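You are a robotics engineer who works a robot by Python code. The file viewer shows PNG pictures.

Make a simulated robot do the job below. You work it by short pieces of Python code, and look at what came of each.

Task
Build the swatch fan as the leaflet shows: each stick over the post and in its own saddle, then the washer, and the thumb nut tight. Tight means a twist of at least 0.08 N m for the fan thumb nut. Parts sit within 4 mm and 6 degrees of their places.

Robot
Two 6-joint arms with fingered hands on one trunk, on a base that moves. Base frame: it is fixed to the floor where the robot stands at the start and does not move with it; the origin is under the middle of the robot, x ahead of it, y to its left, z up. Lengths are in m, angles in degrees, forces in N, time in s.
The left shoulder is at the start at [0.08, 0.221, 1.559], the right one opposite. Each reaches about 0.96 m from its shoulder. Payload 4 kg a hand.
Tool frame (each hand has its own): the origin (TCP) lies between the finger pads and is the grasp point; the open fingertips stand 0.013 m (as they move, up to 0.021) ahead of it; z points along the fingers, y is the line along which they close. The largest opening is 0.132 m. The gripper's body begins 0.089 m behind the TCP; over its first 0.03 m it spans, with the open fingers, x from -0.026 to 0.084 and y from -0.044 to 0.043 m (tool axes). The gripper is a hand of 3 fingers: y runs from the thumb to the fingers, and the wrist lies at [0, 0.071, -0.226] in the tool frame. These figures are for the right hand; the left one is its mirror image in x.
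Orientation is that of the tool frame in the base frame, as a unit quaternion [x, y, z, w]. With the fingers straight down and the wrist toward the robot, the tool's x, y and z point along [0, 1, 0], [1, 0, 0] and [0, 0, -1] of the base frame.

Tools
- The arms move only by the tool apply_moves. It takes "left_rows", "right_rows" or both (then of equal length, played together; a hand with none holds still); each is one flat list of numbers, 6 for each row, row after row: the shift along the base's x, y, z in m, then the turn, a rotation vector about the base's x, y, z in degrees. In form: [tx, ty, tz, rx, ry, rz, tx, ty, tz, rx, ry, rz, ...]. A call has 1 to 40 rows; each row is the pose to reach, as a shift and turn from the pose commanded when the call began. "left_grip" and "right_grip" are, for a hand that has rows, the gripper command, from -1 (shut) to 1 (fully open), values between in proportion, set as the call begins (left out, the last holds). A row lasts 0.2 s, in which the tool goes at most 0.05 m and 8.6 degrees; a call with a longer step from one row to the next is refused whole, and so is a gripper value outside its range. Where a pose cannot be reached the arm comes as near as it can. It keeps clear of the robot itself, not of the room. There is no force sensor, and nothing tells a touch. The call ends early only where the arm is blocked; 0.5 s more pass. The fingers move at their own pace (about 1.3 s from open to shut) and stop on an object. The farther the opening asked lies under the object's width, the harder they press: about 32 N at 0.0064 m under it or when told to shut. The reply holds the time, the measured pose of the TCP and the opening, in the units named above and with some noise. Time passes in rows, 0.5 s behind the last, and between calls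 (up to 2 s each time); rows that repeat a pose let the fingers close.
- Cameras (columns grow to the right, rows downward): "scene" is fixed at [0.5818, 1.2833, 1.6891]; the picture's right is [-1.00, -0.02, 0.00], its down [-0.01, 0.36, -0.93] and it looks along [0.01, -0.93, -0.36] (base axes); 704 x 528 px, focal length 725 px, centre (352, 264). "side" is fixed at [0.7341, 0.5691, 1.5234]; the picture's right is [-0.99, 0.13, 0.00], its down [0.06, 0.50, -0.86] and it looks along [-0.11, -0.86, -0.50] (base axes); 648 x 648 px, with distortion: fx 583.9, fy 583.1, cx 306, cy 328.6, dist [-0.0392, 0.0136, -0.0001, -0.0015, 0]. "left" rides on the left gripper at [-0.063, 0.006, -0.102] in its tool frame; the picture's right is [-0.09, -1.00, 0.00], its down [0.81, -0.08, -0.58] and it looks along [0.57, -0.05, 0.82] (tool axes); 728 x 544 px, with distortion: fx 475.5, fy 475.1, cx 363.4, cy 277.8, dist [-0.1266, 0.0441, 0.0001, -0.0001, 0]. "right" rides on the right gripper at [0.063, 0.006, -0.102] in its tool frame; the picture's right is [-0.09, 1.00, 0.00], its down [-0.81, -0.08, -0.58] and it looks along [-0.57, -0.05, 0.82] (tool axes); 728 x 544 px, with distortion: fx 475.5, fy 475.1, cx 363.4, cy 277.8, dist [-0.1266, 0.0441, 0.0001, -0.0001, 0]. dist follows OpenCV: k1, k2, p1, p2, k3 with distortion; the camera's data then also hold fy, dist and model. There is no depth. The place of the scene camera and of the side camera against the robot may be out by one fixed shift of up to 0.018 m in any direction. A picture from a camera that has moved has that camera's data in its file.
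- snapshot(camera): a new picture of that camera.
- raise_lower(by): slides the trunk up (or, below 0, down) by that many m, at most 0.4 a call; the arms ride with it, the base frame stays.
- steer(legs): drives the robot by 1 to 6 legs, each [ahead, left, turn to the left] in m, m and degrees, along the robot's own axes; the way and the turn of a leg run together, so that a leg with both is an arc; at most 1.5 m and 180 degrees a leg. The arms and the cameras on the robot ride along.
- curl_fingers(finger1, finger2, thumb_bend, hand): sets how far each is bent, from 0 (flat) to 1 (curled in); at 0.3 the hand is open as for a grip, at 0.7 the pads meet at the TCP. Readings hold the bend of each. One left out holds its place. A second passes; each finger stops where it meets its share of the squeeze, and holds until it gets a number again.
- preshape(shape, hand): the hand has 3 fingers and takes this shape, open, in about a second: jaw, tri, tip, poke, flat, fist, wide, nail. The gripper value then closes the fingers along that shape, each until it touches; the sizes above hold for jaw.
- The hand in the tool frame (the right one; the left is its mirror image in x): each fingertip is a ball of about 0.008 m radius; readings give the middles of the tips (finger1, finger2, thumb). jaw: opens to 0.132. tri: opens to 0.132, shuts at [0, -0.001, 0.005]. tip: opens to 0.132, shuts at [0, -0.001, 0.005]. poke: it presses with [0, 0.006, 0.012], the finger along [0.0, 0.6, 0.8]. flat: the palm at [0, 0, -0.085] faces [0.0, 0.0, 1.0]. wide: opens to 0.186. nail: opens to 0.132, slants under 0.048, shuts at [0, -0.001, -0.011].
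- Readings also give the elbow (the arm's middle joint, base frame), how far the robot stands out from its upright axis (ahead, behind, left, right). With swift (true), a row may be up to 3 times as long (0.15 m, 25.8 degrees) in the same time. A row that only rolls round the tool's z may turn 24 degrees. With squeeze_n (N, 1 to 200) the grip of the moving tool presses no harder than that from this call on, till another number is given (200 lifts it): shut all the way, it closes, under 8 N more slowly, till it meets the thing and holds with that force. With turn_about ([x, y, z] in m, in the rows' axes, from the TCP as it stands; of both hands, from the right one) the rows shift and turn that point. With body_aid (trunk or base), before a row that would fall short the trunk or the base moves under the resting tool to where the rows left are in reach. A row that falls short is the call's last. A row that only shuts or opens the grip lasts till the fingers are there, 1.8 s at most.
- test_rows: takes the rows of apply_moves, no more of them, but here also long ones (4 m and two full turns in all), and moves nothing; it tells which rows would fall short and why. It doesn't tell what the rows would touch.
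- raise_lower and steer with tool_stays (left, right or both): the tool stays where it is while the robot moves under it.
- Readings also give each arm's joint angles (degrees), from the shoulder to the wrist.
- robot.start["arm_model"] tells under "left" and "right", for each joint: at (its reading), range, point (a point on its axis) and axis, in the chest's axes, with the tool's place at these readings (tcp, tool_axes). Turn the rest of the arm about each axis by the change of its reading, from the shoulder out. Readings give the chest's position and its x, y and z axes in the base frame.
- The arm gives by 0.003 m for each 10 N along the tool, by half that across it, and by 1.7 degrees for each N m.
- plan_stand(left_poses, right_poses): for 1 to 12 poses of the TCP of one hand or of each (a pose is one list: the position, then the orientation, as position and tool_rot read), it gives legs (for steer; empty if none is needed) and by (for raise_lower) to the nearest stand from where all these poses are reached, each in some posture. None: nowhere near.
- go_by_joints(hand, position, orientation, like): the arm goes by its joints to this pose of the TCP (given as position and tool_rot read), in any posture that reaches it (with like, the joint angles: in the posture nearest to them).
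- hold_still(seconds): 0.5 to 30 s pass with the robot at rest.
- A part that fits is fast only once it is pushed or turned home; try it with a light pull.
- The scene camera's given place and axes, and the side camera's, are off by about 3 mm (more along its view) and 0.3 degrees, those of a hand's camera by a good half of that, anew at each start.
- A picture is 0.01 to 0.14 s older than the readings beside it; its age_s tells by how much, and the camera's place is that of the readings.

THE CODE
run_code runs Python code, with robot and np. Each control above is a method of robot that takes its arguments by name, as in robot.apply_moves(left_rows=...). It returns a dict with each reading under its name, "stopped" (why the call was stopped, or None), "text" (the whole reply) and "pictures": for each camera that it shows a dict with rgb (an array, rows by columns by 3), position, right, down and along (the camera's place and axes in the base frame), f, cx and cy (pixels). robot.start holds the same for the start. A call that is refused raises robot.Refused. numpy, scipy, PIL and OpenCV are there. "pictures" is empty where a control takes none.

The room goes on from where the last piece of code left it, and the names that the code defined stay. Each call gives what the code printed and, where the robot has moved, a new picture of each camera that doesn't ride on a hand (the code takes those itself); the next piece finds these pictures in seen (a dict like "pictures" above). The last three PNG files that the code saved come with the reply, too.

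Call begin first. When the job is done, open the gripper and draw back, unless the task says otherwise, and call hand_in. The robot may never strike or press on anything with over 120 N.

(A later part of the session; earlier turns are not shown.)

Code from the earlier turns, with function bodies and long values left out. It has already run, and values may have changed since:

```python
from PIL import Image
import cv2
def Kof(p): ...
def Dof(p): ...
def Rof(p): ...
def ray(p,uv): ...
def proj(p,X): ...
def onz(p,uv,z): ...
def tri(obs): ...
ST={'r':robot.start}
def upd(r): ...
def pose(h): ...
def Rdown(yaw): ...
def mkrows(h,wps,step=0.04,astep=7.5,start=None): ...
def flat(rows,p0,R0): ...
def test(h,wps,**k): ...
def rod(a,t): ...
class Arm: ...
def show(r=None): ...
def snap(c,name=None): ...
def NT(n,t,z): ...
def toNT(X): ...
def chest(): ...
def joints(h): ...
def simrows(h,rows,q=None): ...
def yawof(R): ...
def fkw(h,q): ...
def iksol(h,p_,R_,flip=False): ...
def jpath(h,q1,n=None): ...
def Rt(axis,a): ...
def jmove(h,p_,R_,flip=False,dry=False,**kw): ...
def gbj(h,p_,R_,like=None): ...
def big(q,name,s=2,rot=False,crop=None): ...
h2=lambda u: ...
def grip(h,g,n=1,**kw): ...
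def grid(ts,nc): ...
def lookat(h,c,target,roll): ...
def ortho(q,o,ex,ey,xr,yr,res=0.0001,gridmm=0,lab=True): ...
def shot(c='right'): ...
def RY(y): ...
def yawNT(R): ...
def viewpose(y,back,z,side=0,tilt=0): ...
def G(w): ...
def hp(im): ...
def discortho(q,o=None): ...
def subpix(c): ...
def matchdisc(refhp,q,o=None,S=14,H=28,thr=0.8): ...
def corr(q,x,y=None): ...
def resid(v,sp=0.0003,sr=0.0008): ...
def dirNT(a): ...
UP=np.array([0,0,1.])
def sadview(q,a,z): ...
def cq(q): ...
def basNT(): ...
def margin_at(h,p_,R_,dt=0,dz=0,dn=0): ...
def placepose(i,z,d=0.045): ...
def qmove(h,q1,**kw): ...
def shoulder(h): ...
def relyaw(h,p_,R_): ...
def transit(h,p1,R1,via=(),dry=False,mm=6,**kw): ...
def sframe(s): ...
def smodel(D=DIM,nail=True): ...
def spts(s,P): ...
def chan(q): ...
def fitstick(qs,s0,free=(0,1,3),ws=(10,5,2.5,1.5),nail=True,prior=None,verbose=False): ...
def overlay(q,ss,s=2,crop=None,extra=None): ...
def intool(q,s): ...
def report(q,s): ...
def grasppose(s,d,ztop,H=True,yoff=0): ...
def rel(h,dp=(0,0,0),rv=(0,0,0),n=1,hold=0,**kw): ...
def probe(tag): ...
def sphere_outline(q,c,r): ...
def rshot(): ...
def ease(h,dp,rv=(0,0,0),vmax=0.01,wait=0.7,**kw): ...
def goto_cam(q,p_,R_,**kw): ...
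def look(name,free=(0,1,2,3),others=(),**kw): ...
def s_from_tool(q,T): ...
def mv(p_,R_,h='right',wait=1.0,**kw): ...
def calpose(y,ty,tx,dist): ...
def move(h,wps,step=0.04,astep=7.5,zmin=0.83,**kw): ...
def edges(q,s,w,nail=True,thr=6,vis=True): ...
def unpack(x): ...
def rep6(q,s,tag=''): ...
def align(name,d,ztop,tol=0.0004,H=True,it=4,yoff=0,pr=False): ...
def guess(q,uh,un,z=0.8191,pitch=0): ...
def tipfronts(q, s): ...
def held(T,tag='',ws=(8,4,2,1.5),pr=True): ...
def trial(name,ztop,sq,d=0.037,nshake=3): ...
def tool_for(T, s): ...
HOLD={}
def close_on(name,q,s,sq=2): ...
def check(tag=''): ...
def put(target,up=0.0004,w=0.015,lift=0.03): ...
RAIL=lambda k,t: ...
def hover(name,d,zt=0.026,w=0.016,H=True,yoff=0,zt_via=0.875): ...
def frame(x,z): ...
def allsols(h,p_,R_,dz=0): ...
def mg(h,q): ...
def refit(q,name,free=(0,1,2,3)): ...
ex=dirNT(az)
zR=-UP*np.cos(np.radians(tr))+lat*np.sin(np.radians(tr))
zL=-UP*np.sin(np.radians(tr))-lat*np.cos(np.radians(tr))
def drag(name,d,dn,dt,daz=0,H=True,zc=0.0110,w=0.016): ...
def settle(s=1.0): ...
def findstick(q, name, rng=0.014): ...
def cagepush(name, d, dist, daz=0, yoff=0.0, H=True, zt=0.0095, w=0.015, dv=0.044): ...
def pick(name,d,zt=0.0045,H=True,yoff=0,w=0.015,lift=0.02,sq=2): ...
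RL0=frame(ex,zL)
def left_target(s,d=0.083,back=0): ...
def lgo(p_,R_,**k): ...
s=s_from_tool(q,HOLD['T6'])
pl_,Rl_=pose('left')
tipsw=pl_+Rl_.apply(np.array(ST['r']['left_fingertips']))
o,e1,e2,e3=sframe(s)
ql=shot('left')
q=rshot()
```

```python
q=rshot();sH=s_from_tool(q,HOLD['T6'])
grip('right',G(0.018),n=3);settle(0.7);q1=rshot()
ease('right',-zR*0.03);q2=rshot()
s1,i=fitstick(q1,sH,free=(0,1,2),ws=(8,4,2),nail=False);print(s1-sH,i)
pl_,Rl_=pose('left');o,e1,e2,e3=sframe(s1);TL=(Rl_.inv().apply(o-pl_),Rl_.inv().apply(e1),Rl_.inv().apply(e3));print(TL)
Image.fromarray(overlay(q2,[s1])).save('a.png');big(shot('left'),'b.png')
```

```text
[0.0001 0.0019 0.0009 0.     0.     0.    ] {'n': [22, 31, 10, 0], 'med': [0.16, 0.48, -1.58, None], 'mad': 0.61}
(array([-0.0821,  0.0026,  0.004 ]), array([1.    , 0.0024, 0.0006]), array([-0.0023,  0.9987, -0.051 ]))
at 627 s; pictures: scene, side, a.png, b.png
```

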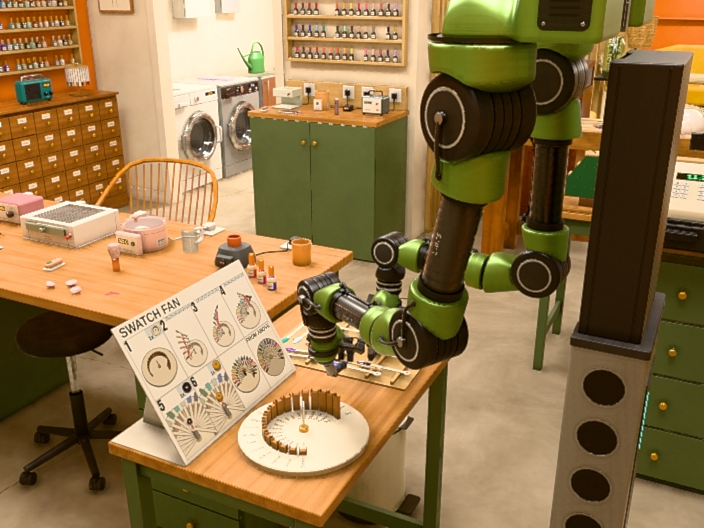

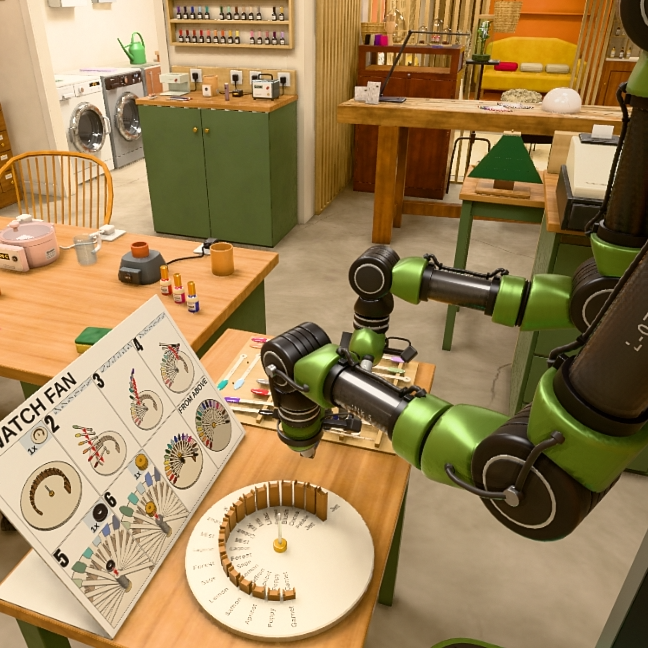

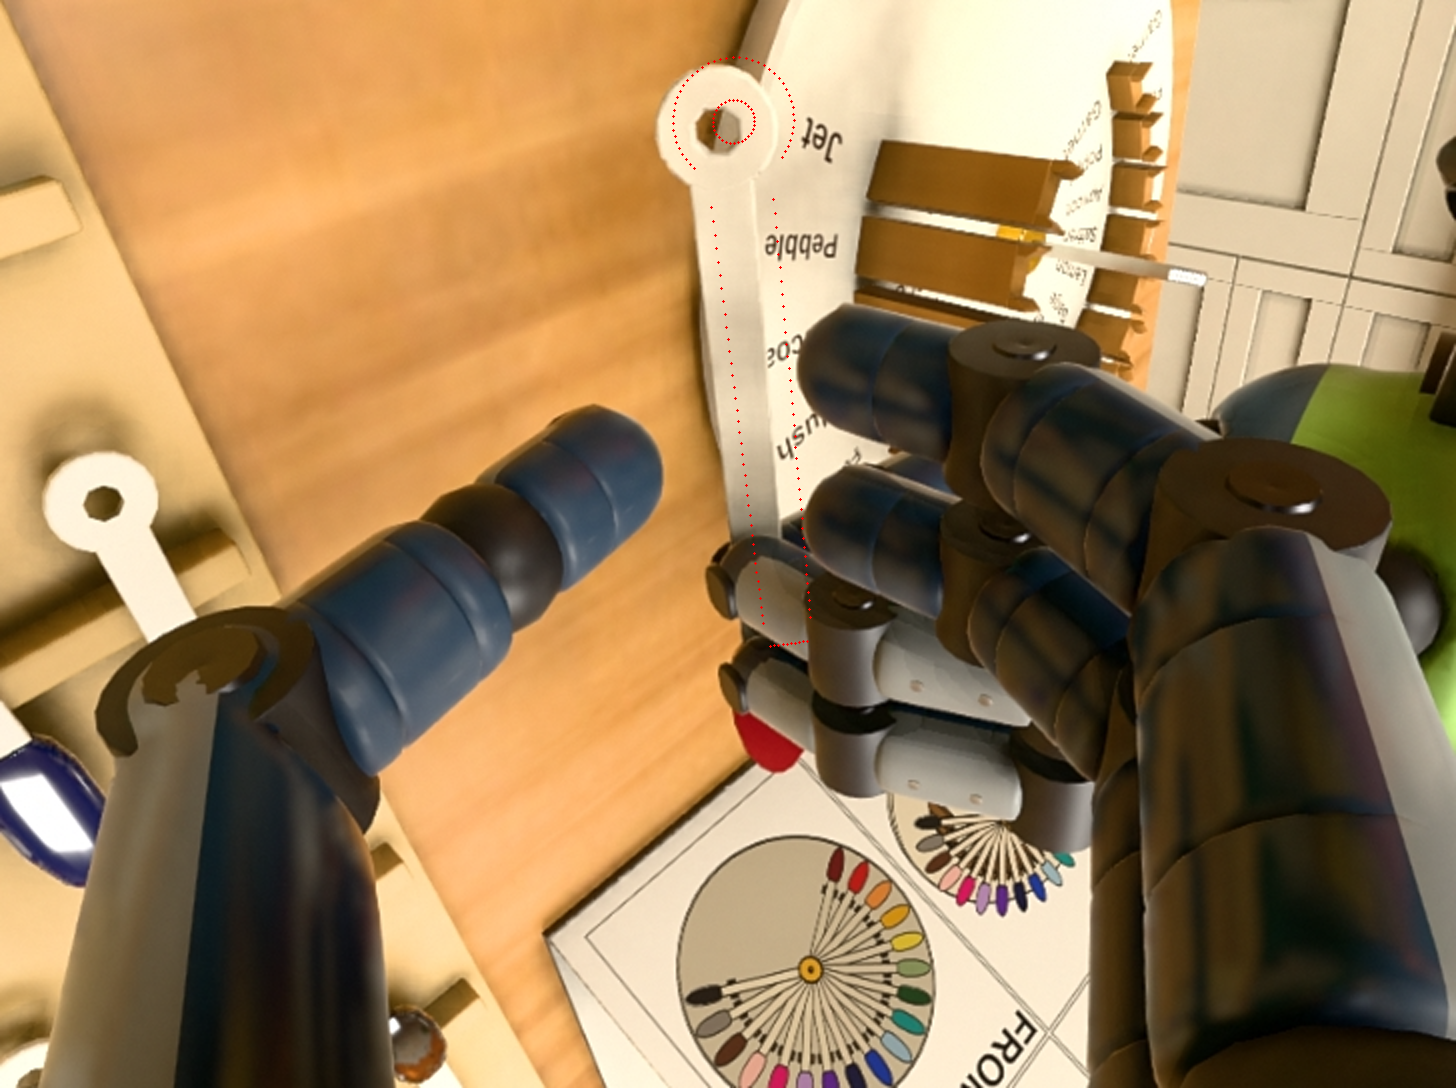

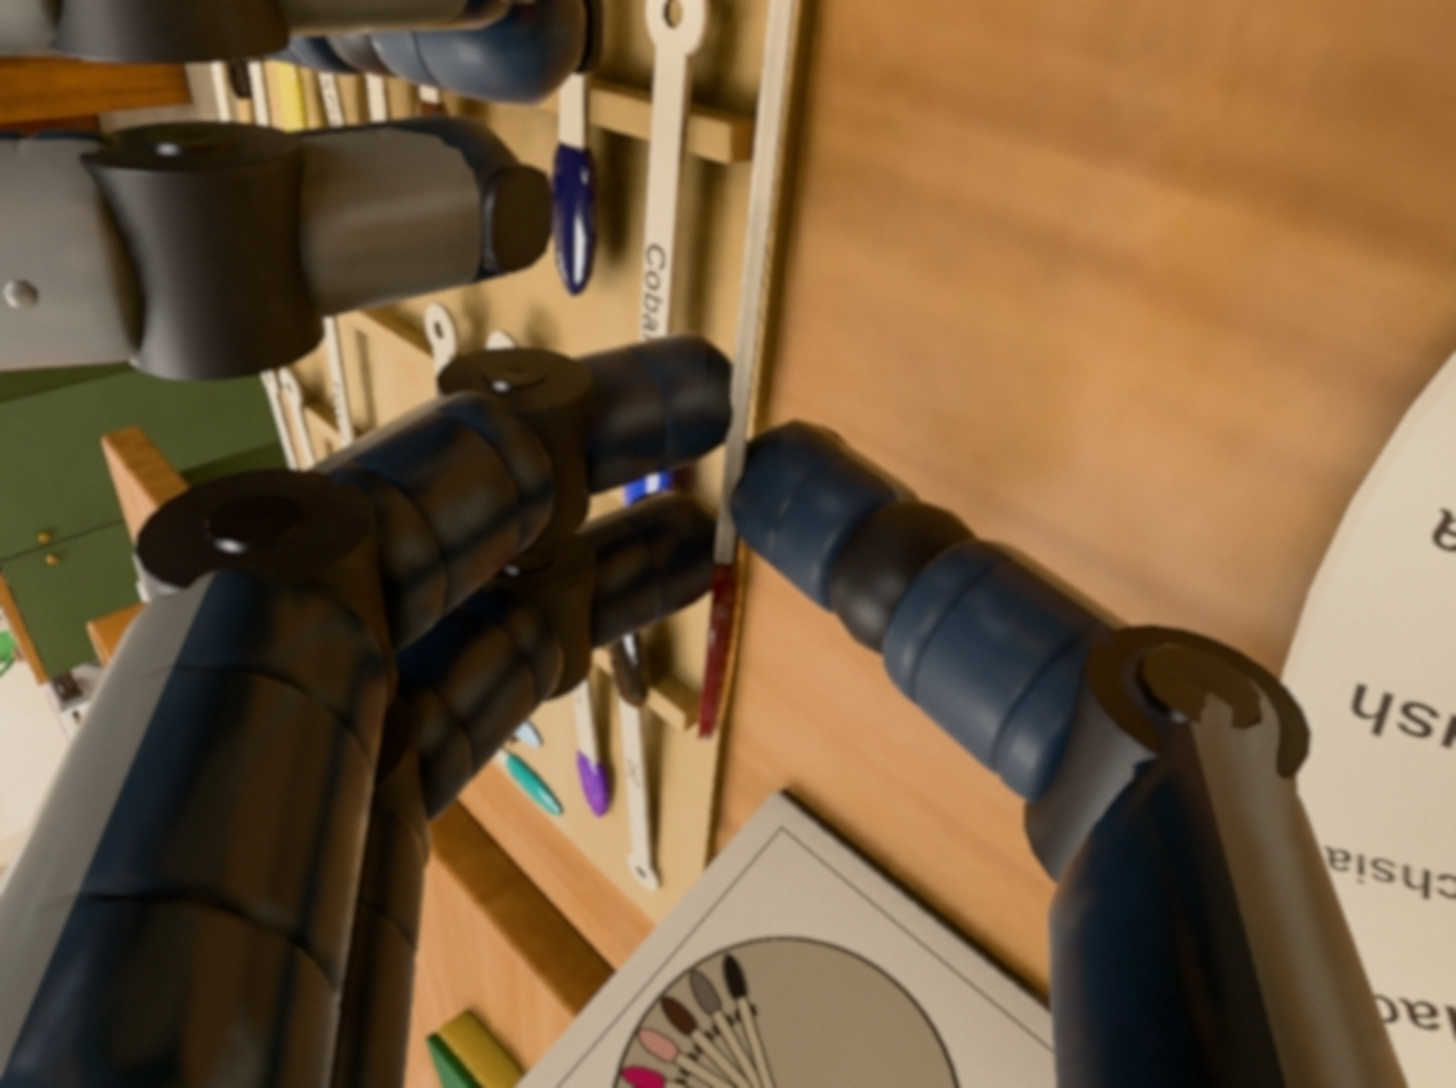

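```python
TL=(np.array([-0.0825,0.0012,0.0045]),np.array([1.,0,0]),np.array([0,1.,0]))
mv(NT(0.60,-0.07,0.92),RY(90),via=[NT(0.585,0.03,0.93)],wait=0.5)
mv(NT(0.66,-0.09,0.90),RY(-90),wait=0.5)
pl_,Rl_=pose('left');pL2=NT(0.60,0.088,0.872)
wps=[(pl_+(pL2-pl_)*min(1,a/150)+UP*0.01*np.sin(np.radians(a)),Rt(zL,-a)*RL0) for a in range(5,181,5)]
w,qs=simrows('left',wps);print(w,qs[-1],min(q_[3] for q_ in qs))
RR1=frame(ex,zR);print(margin_at('right',pL2+ex*0.049,RR1))
if w>4 and min(q_[3] for q_ in qs)>15:
    move('left',wps,zmin=0.825);settle();big(shot('left'),'b.png');print(ST['r']['left_fingertips'])
```

```text
9.697902424986637 [-22.485    4.7024   0.      63.9388  93.5824 -67.1575  68.9442] 58.14369352459411
(np.float64(11.542789283682083), array([  16.9248,   11.8718,    0.    ,   54.5201,   78.3712, -103.4572,   64.3082]))
[[-0.0123, 0.0068, 0.0059], [0.0124, 0.0072, 0.006], [-0.0001, -0.0074, 0.0053]]
at 647 s; pictures: scene, side, b.png
```

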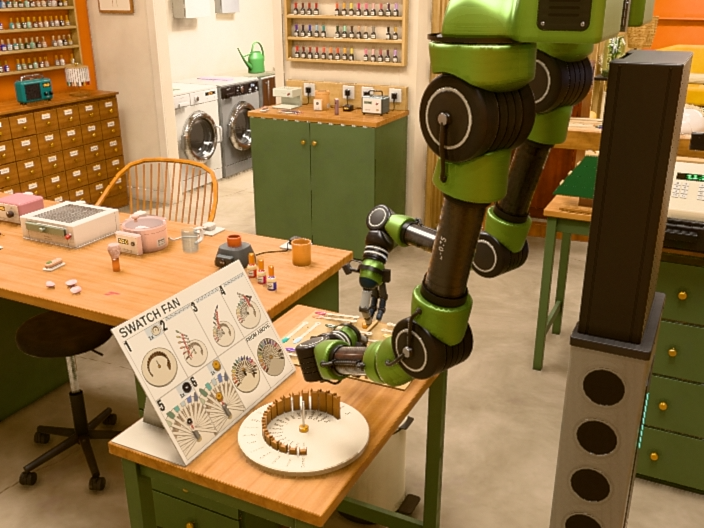

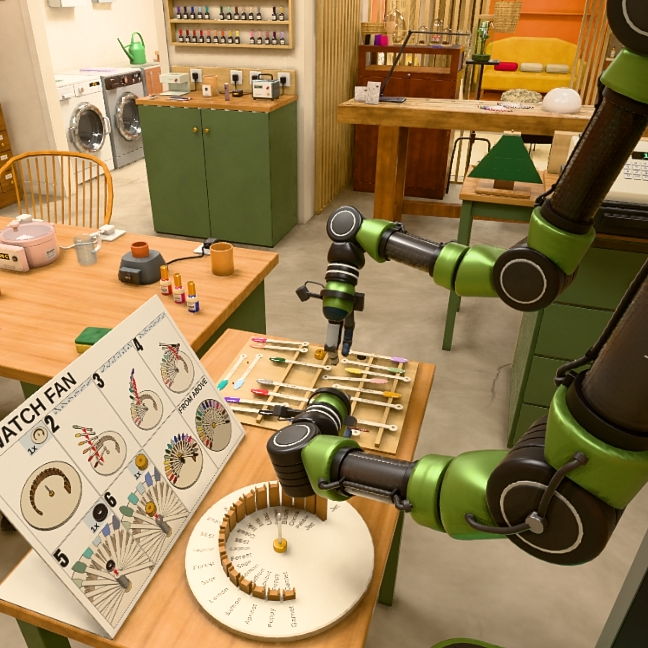

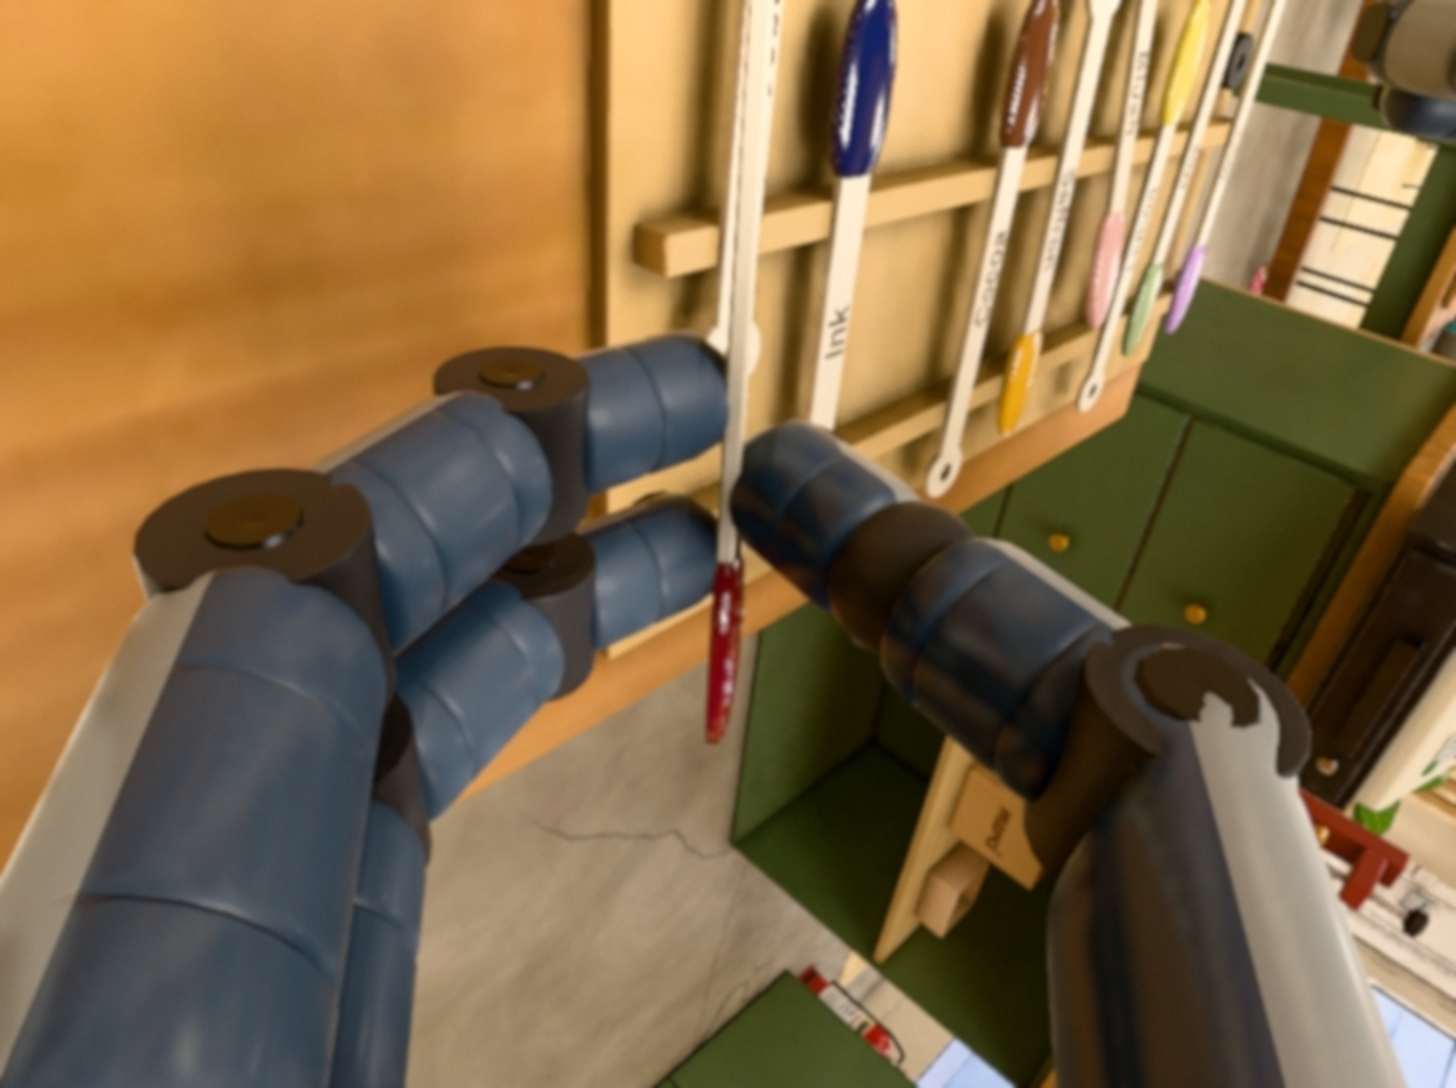

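```python
def s_from_left():
    pl_,Rl_=pose('left');return s_from_tool({'tp':pl_,'TR':Rl_.as_matrix()},(np.array([-0.0825,-0.0012,0.0045]),np.array([1.,0,0]),np.array([0,-1.,0])))
s=s_from_left();print(s)
grip('right',G(0.018),n=2)
p_,R_=grasppose(s,0.035,0.04);print(toNT(p_),np.degrees((R_*RR1.inv()).magnitude()))
mv(p_,R_,zmin=0.828)
q=rshot();s0=s_from_left();s,i=fitstick(q,s0,free=(0,1,2),ws=(14,8,4),nail=False);print(s,i)
Image.fromarray(overlay(q,[s])).save('a.png')
```

```text
[   0.6825    0.0817    0.8694 -179.9323   -0.2275  -45.0298]
[0.6474 0.0534 0.8975] 0.23922356259014374
[   0.6839    0.082     0.8686 -179.9323   -0.2275  -45.0298] {'n': [45, 32, 59, 0], 'med': [-0.12, 0.09, 0.21, None], 'mad': 0.25}
at 650 s; pictures: scene, side, a.png
```

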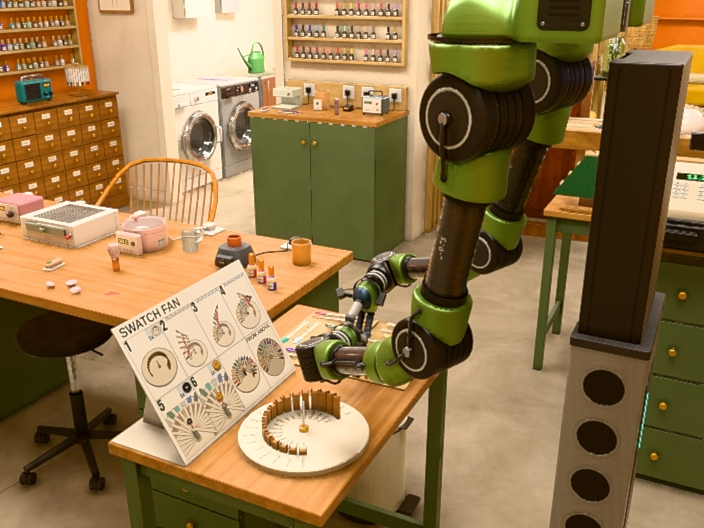

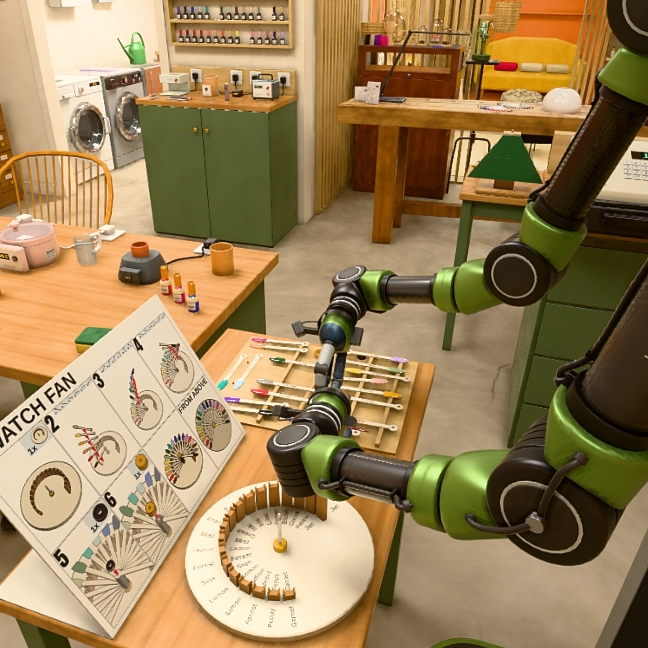

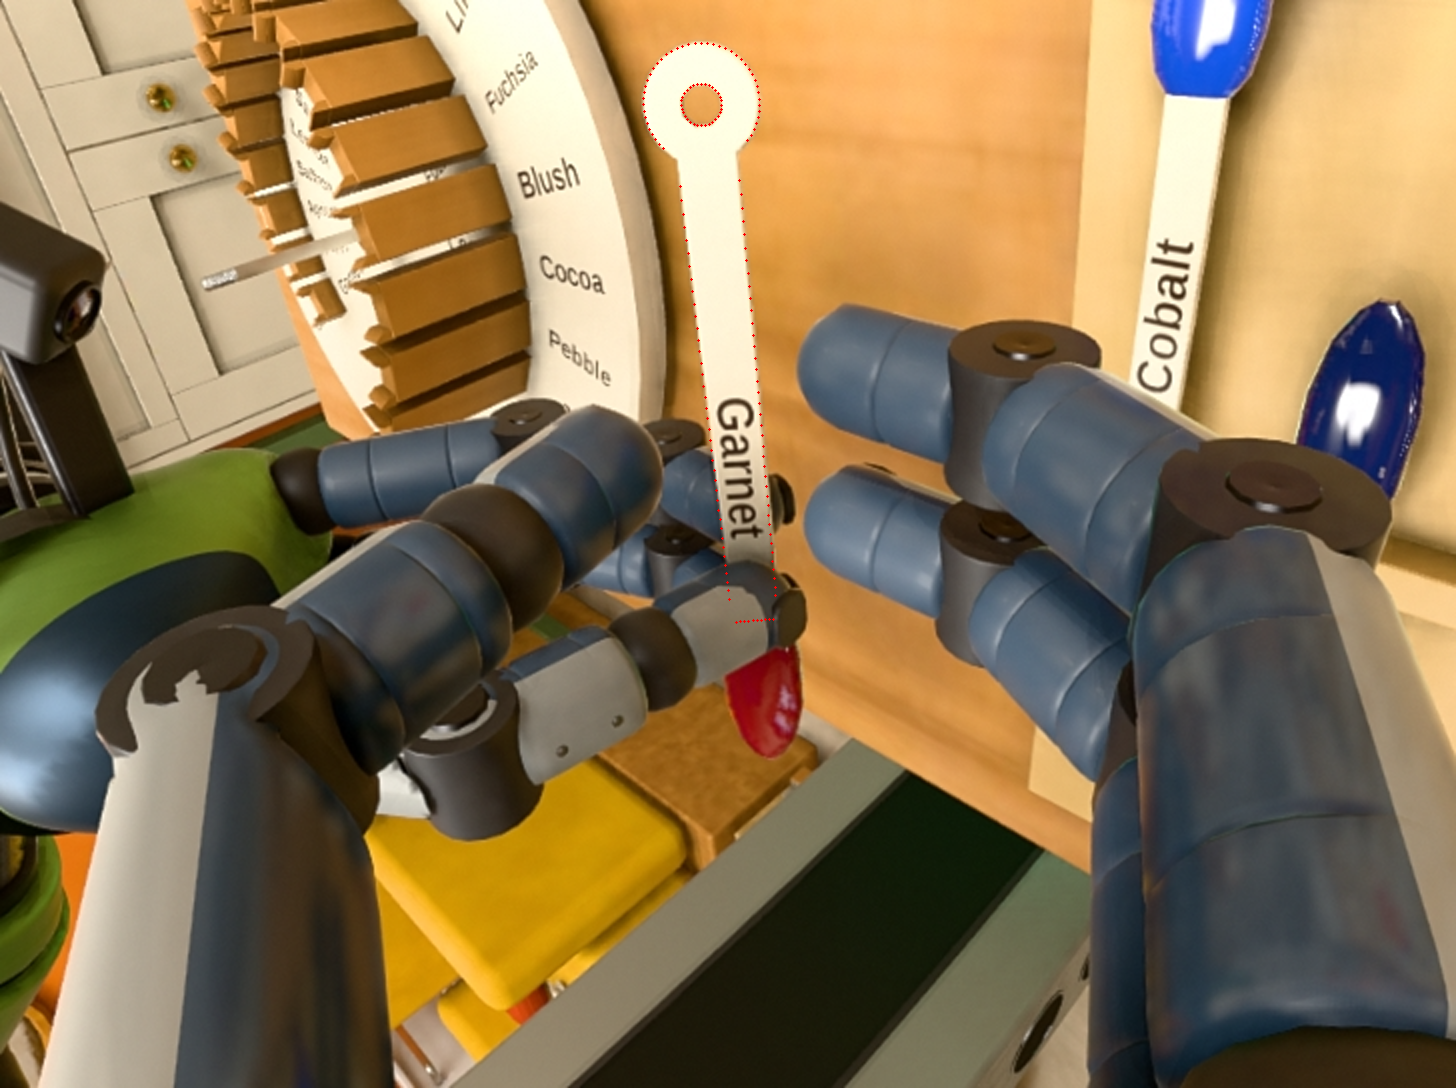

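```python
def fitL(q):
    s0=s_from_left();s,i=fitstick(q,s0,free=(0,1,2),ws=(12,6,3),nail=False);s,i=fitstick(q,s,free=(0,1,2,3,4),ws=(3,1.5),nail=False);print(s,i,s[:3]-s0[:3]);return s
s=fitL(q);s[3:]=s_from_left()[3:]*0.5+np.array([s[3],s[4],s[5]])*0.5
goto_cam(q,*grasppose(s,0.035,0.017));q=rshot();s=fitL(q);report(q,s)
s[3:]=s_from_left()[3:]*0.5+s[3:]*0.5
goto_cam(q,*grasppose(s,0.035,0.0045));q=rshot();s=fitL(q);report(q,s);report(q,s_from_left())
Image.fromarray(overlay(q,[s])).save('a.png');big(shot('left'),'b.png')
```

```text
[   0.6837    0.0825    0.8683 -180.0847   -0.6659  -45.0298] {'n': [30, 32, 60, 0], 'med': [-0.02, 0.21, 0.06, None], 'mad': 0.17} [ 0.0013  0.0007 -0.0011]
[   0.6841    0.0838    0.8675 -180.6816   -1.2329  -45.0298] {'n': [26, 32, 61, 0], 'med': [-0.02, 0.24, 0.17, None], 'mad': 0.2} [ 0.0016  0.0021 -0.0019]
hole in tool mm [33.9 -0.1 18.8] mid y,z [-0.12 19.35] yaw -0.09 pitch -0.95
[   0.6844    0.0839    0.8672 -179.5513   -0.1828  -45.0298] {'n': [29, 32, 62, 0], 'med': [-0.04, 0.35, 0.11, None], 'mad': 0.23} [ 0.0019  0.0021 -0.0022]
hole in tool mm [35.9 -0.1  4.5] mid y,z [0.08 3.96] yaw 0.26 pitch 0.94
hole in tool mm [34.  -0.1  1.4] mid y,z [-0.11  1.06] yaw 0.02 pitch 0.64
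at 655 s; pictures: scene, side, a.png, b.png
```

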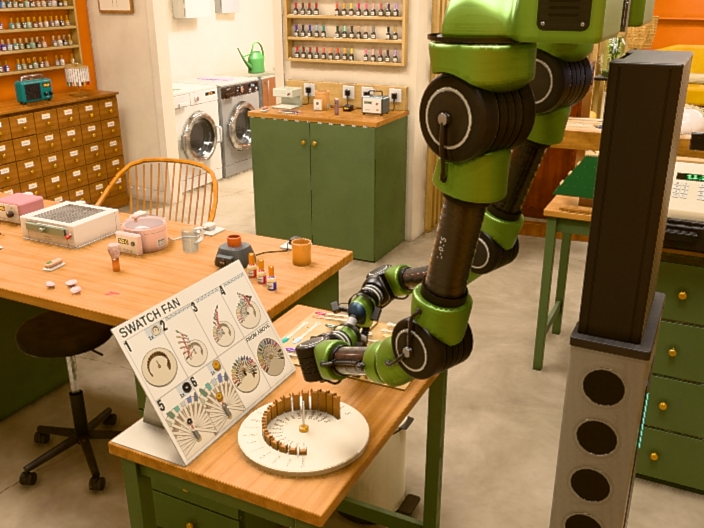

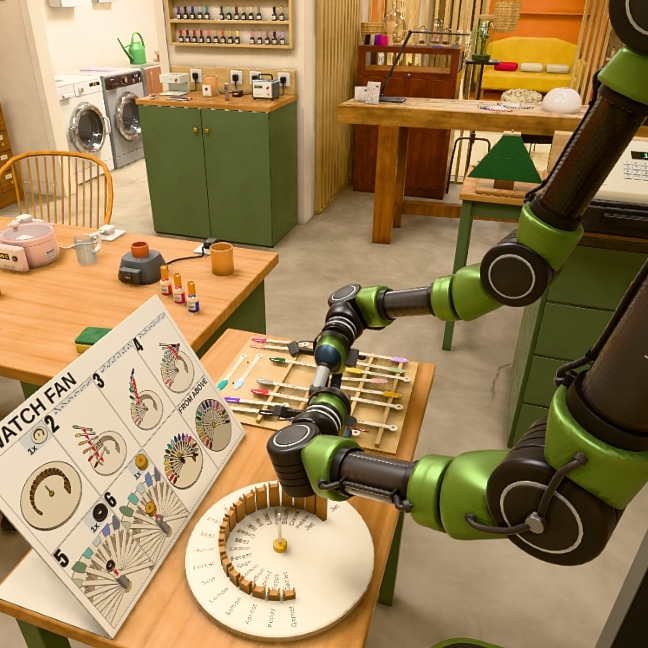

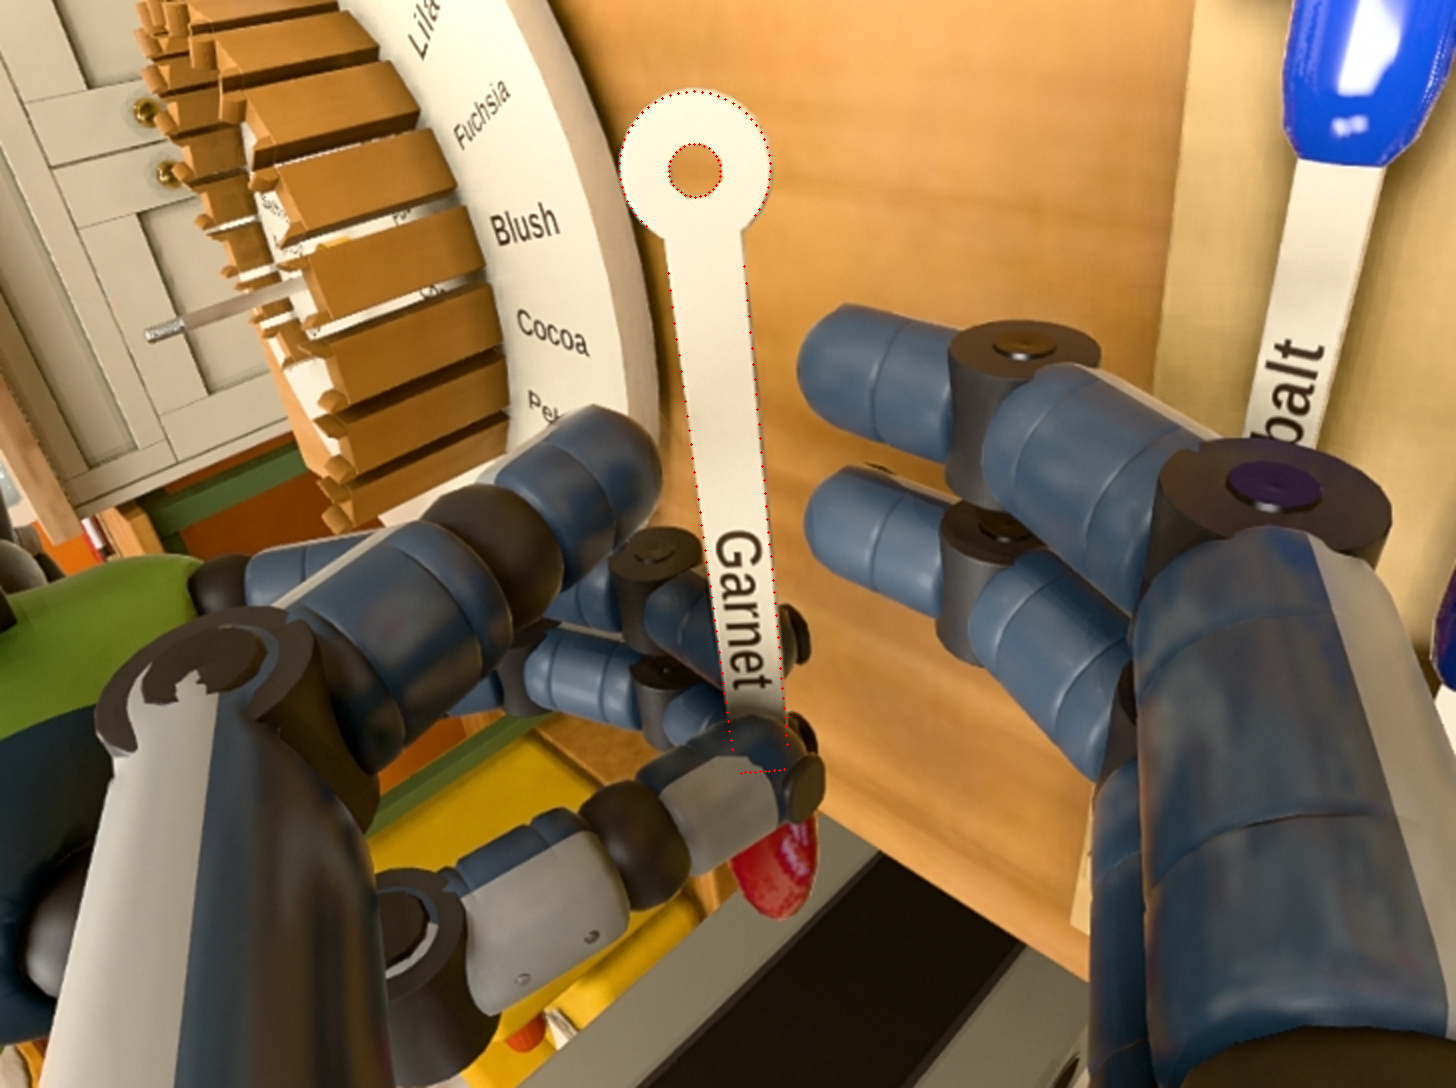

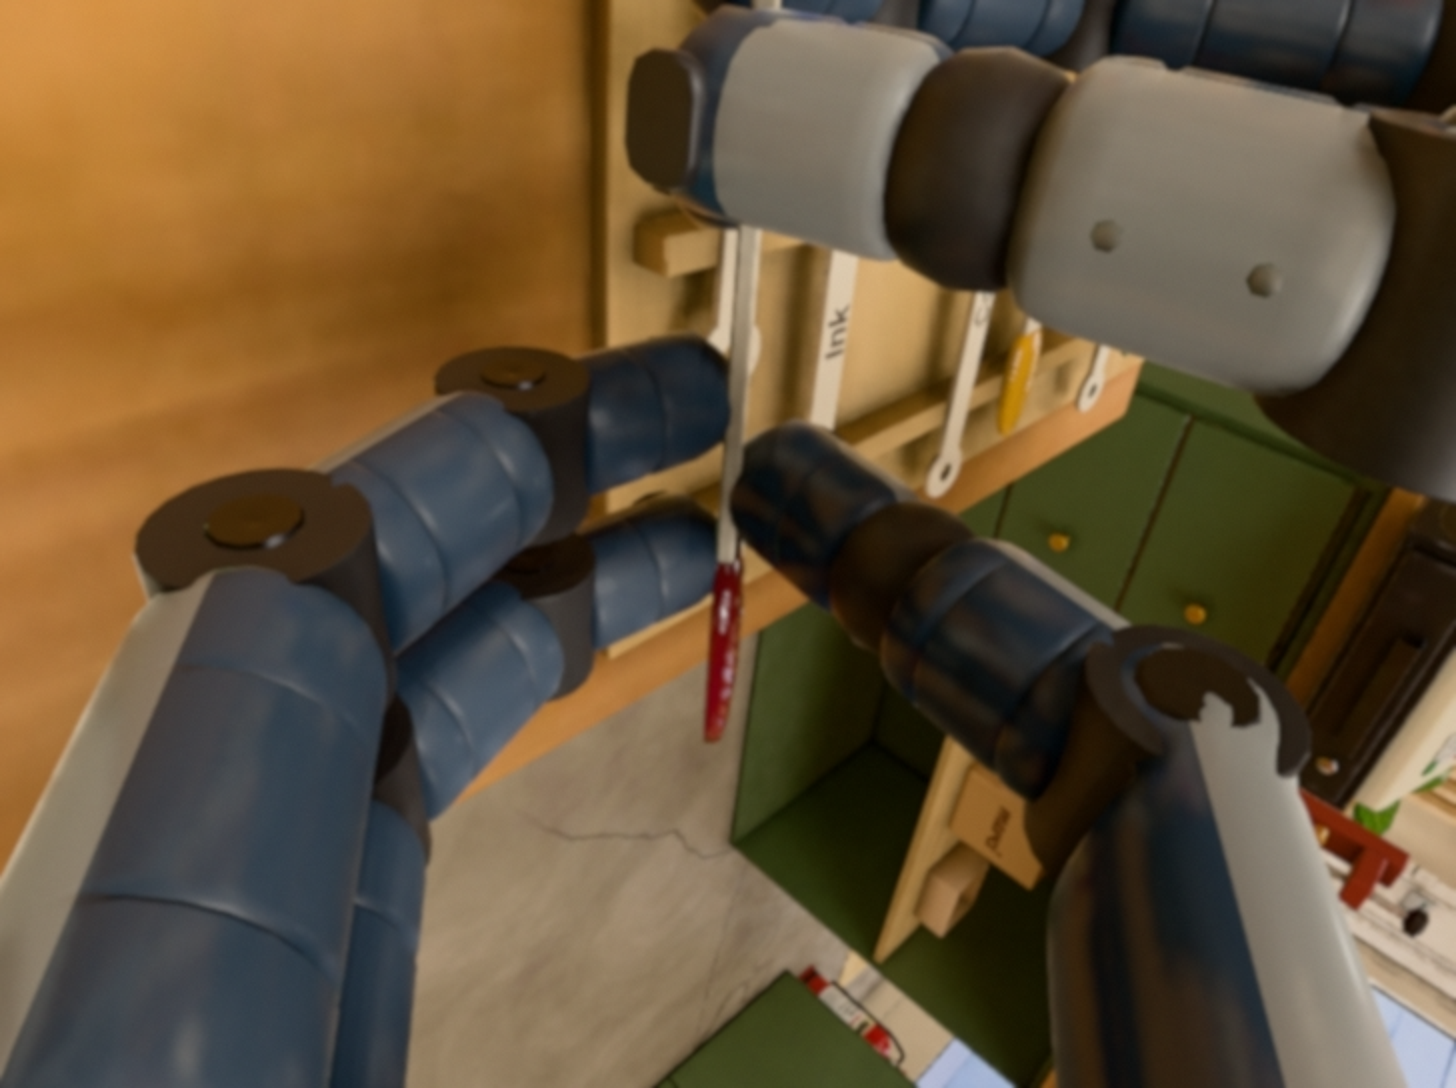

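```python
import inspect
print(toNT(pose('right')[0]),toNT(pose('left')[0]))
print(joints('right'),joints('left'))
print(zR,zL)
print(ST.keys())
```

```text
[0.6467 0.0809 0.8696] [0.6    0.0857 0.8714]
[  17.9   11.1    0.    55.6   78.1 -103.9   63.7] [-22.6   4.2   0.   64.9  93.4 -66.9  69.1]
[ 0.31    0.6355 -0.7071] [-0.31   -0.6355 -0.7071]
dict_keys(['r'])
at 655 s; pictures: none, as the robot has not moved
```

```python
q=rshot();s=s_from_left();report(q,s)
big(q,'a.png',s=1.5)
ql=cq(shot('left'));big(ql,'b.png',s=1.5)
```

```text
hole in tool mm [34.  -0.1  1.4] mid y,z [-0.11  1.06] yaw 0.02 pitch 0.64
at 655 s; pictures: a.png, b.png
```

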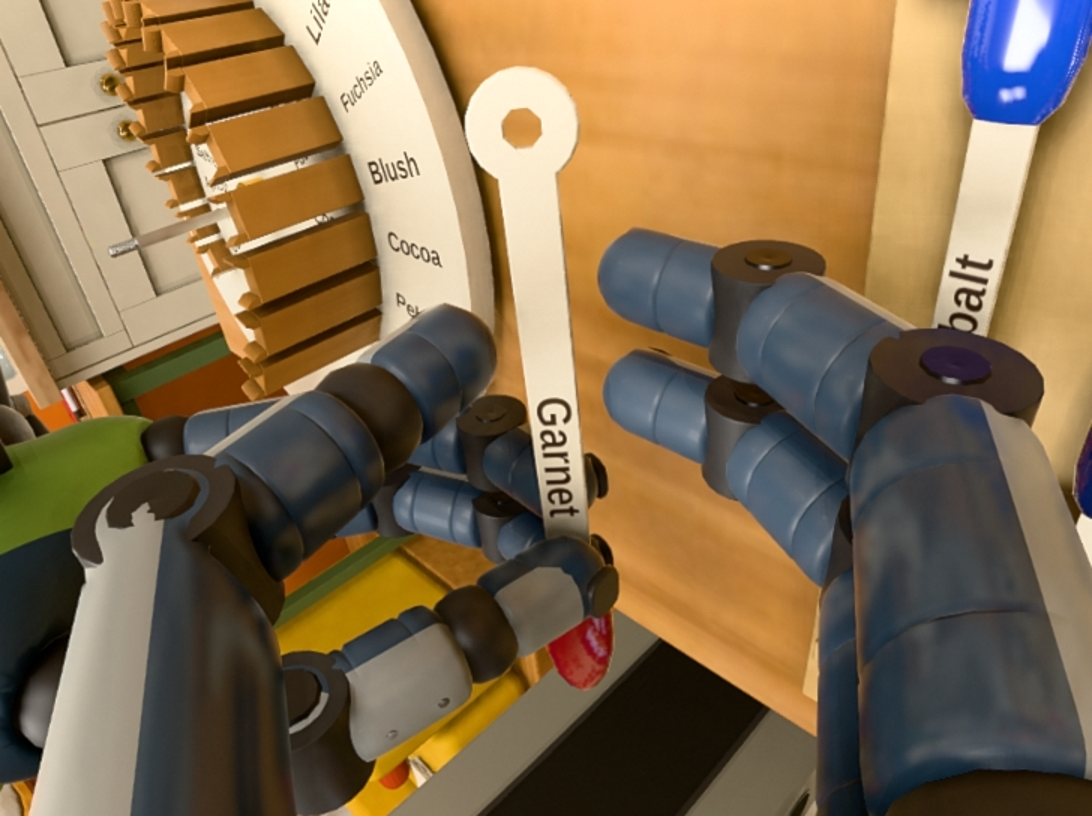

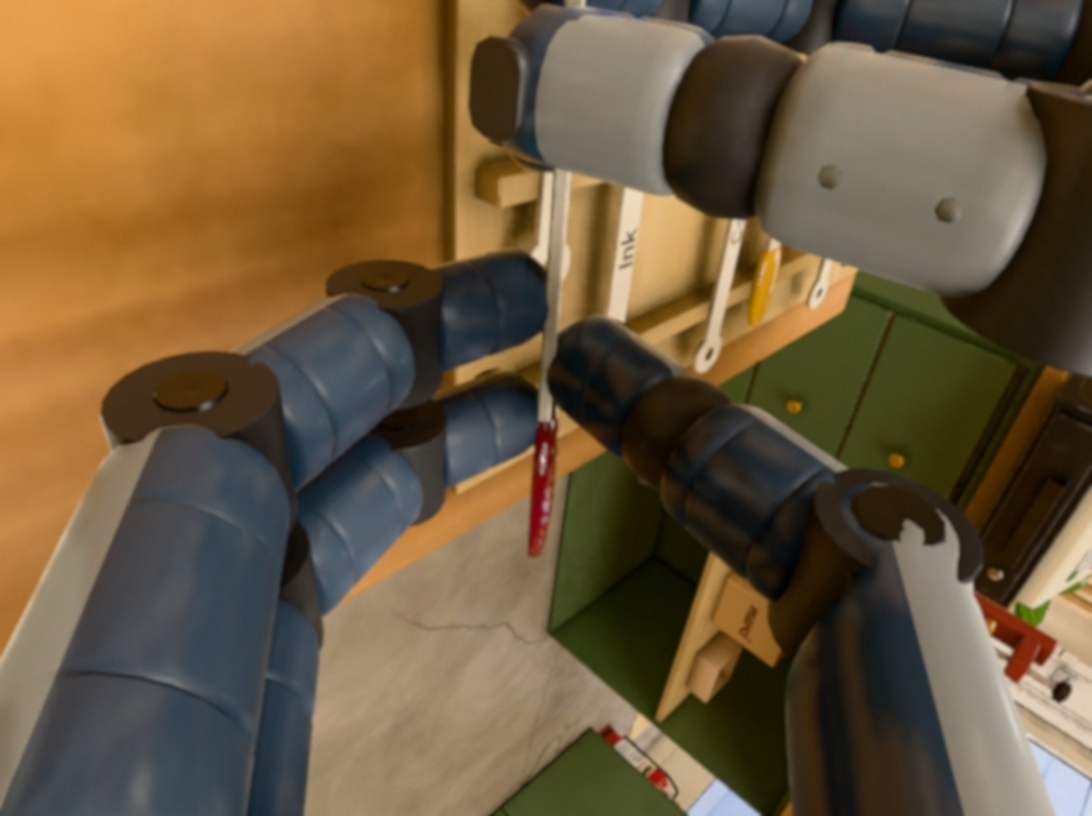

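```python
q=rshot();s0=s_from_left()
s,i=fitstick(q,s0,free=(0,1,2),ws=(12,6,3),nail=False);print(s,i);report(q,s)
ease('right',-zR*0.0015)
q=rshot();s,i=fitstick(q,s,free=(0,1,2),ws=(8,4,2),nail=False);print(s,i);report(q,s)
grip('right',-1,squeeze_n=2);settle(1.0)
q=rshot();s,i=fitstick(q,s,free=(0,1,2),ws=(8,4,2),nail=False);print(s,i);report(q,s)
print(ST['r']['right_gripper_width'],ST['r']['left_gripper_width'],np.array(ST['r']['right_fingertips'])*1000)
big(q,'a.png',s=1.5)
ql=cq(shot('left'));big(ql,'b.png',s=1.5)
```

```text
[   0.6844    0.0838    0.8672 -179.9323   -0.2275  -45.0298] {'n': [28, 32, 61, 0], 'med': [-0.22, 0.37, 0.29, None], 'mad': 0.35}
hole in tool mm [35.9  0.   4.5] mid y,z [0.02 4.05] yaw 0.02 pitch 0.64
[   0.6838    0.0827    0.867  -179.9323   -0.2275  -45.0298] {'n': [28, 32, 60, 0], 'med': [-0.14, 0.33, 0.27, None], 'mad': 0.37}
hole in tool mm [35.9  0.2  5.6] mid y,z [0.18 5.27] yaw 0.02 pitch 0.6
[   0.6838    0.0825    0.8674 -179.9323   -0.2275  -45.0298] {'n': [28, 32, 51, 0], 'med': [-0.11, 0.28, 0.28, None], 'mad': 0.37}
hole in tool mm [35.9  0.   5.2] mid y,z [0.06 4.81] yaw 0.02 pitch 0.6
0.0048 0.0001 [[ 11.7  10.8   5.6]
 [-12.   11.5   6.1]
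 [  0.6 -11.6   4.2]]
at 658 s; pictures: scene, side, a.png, b.png
```

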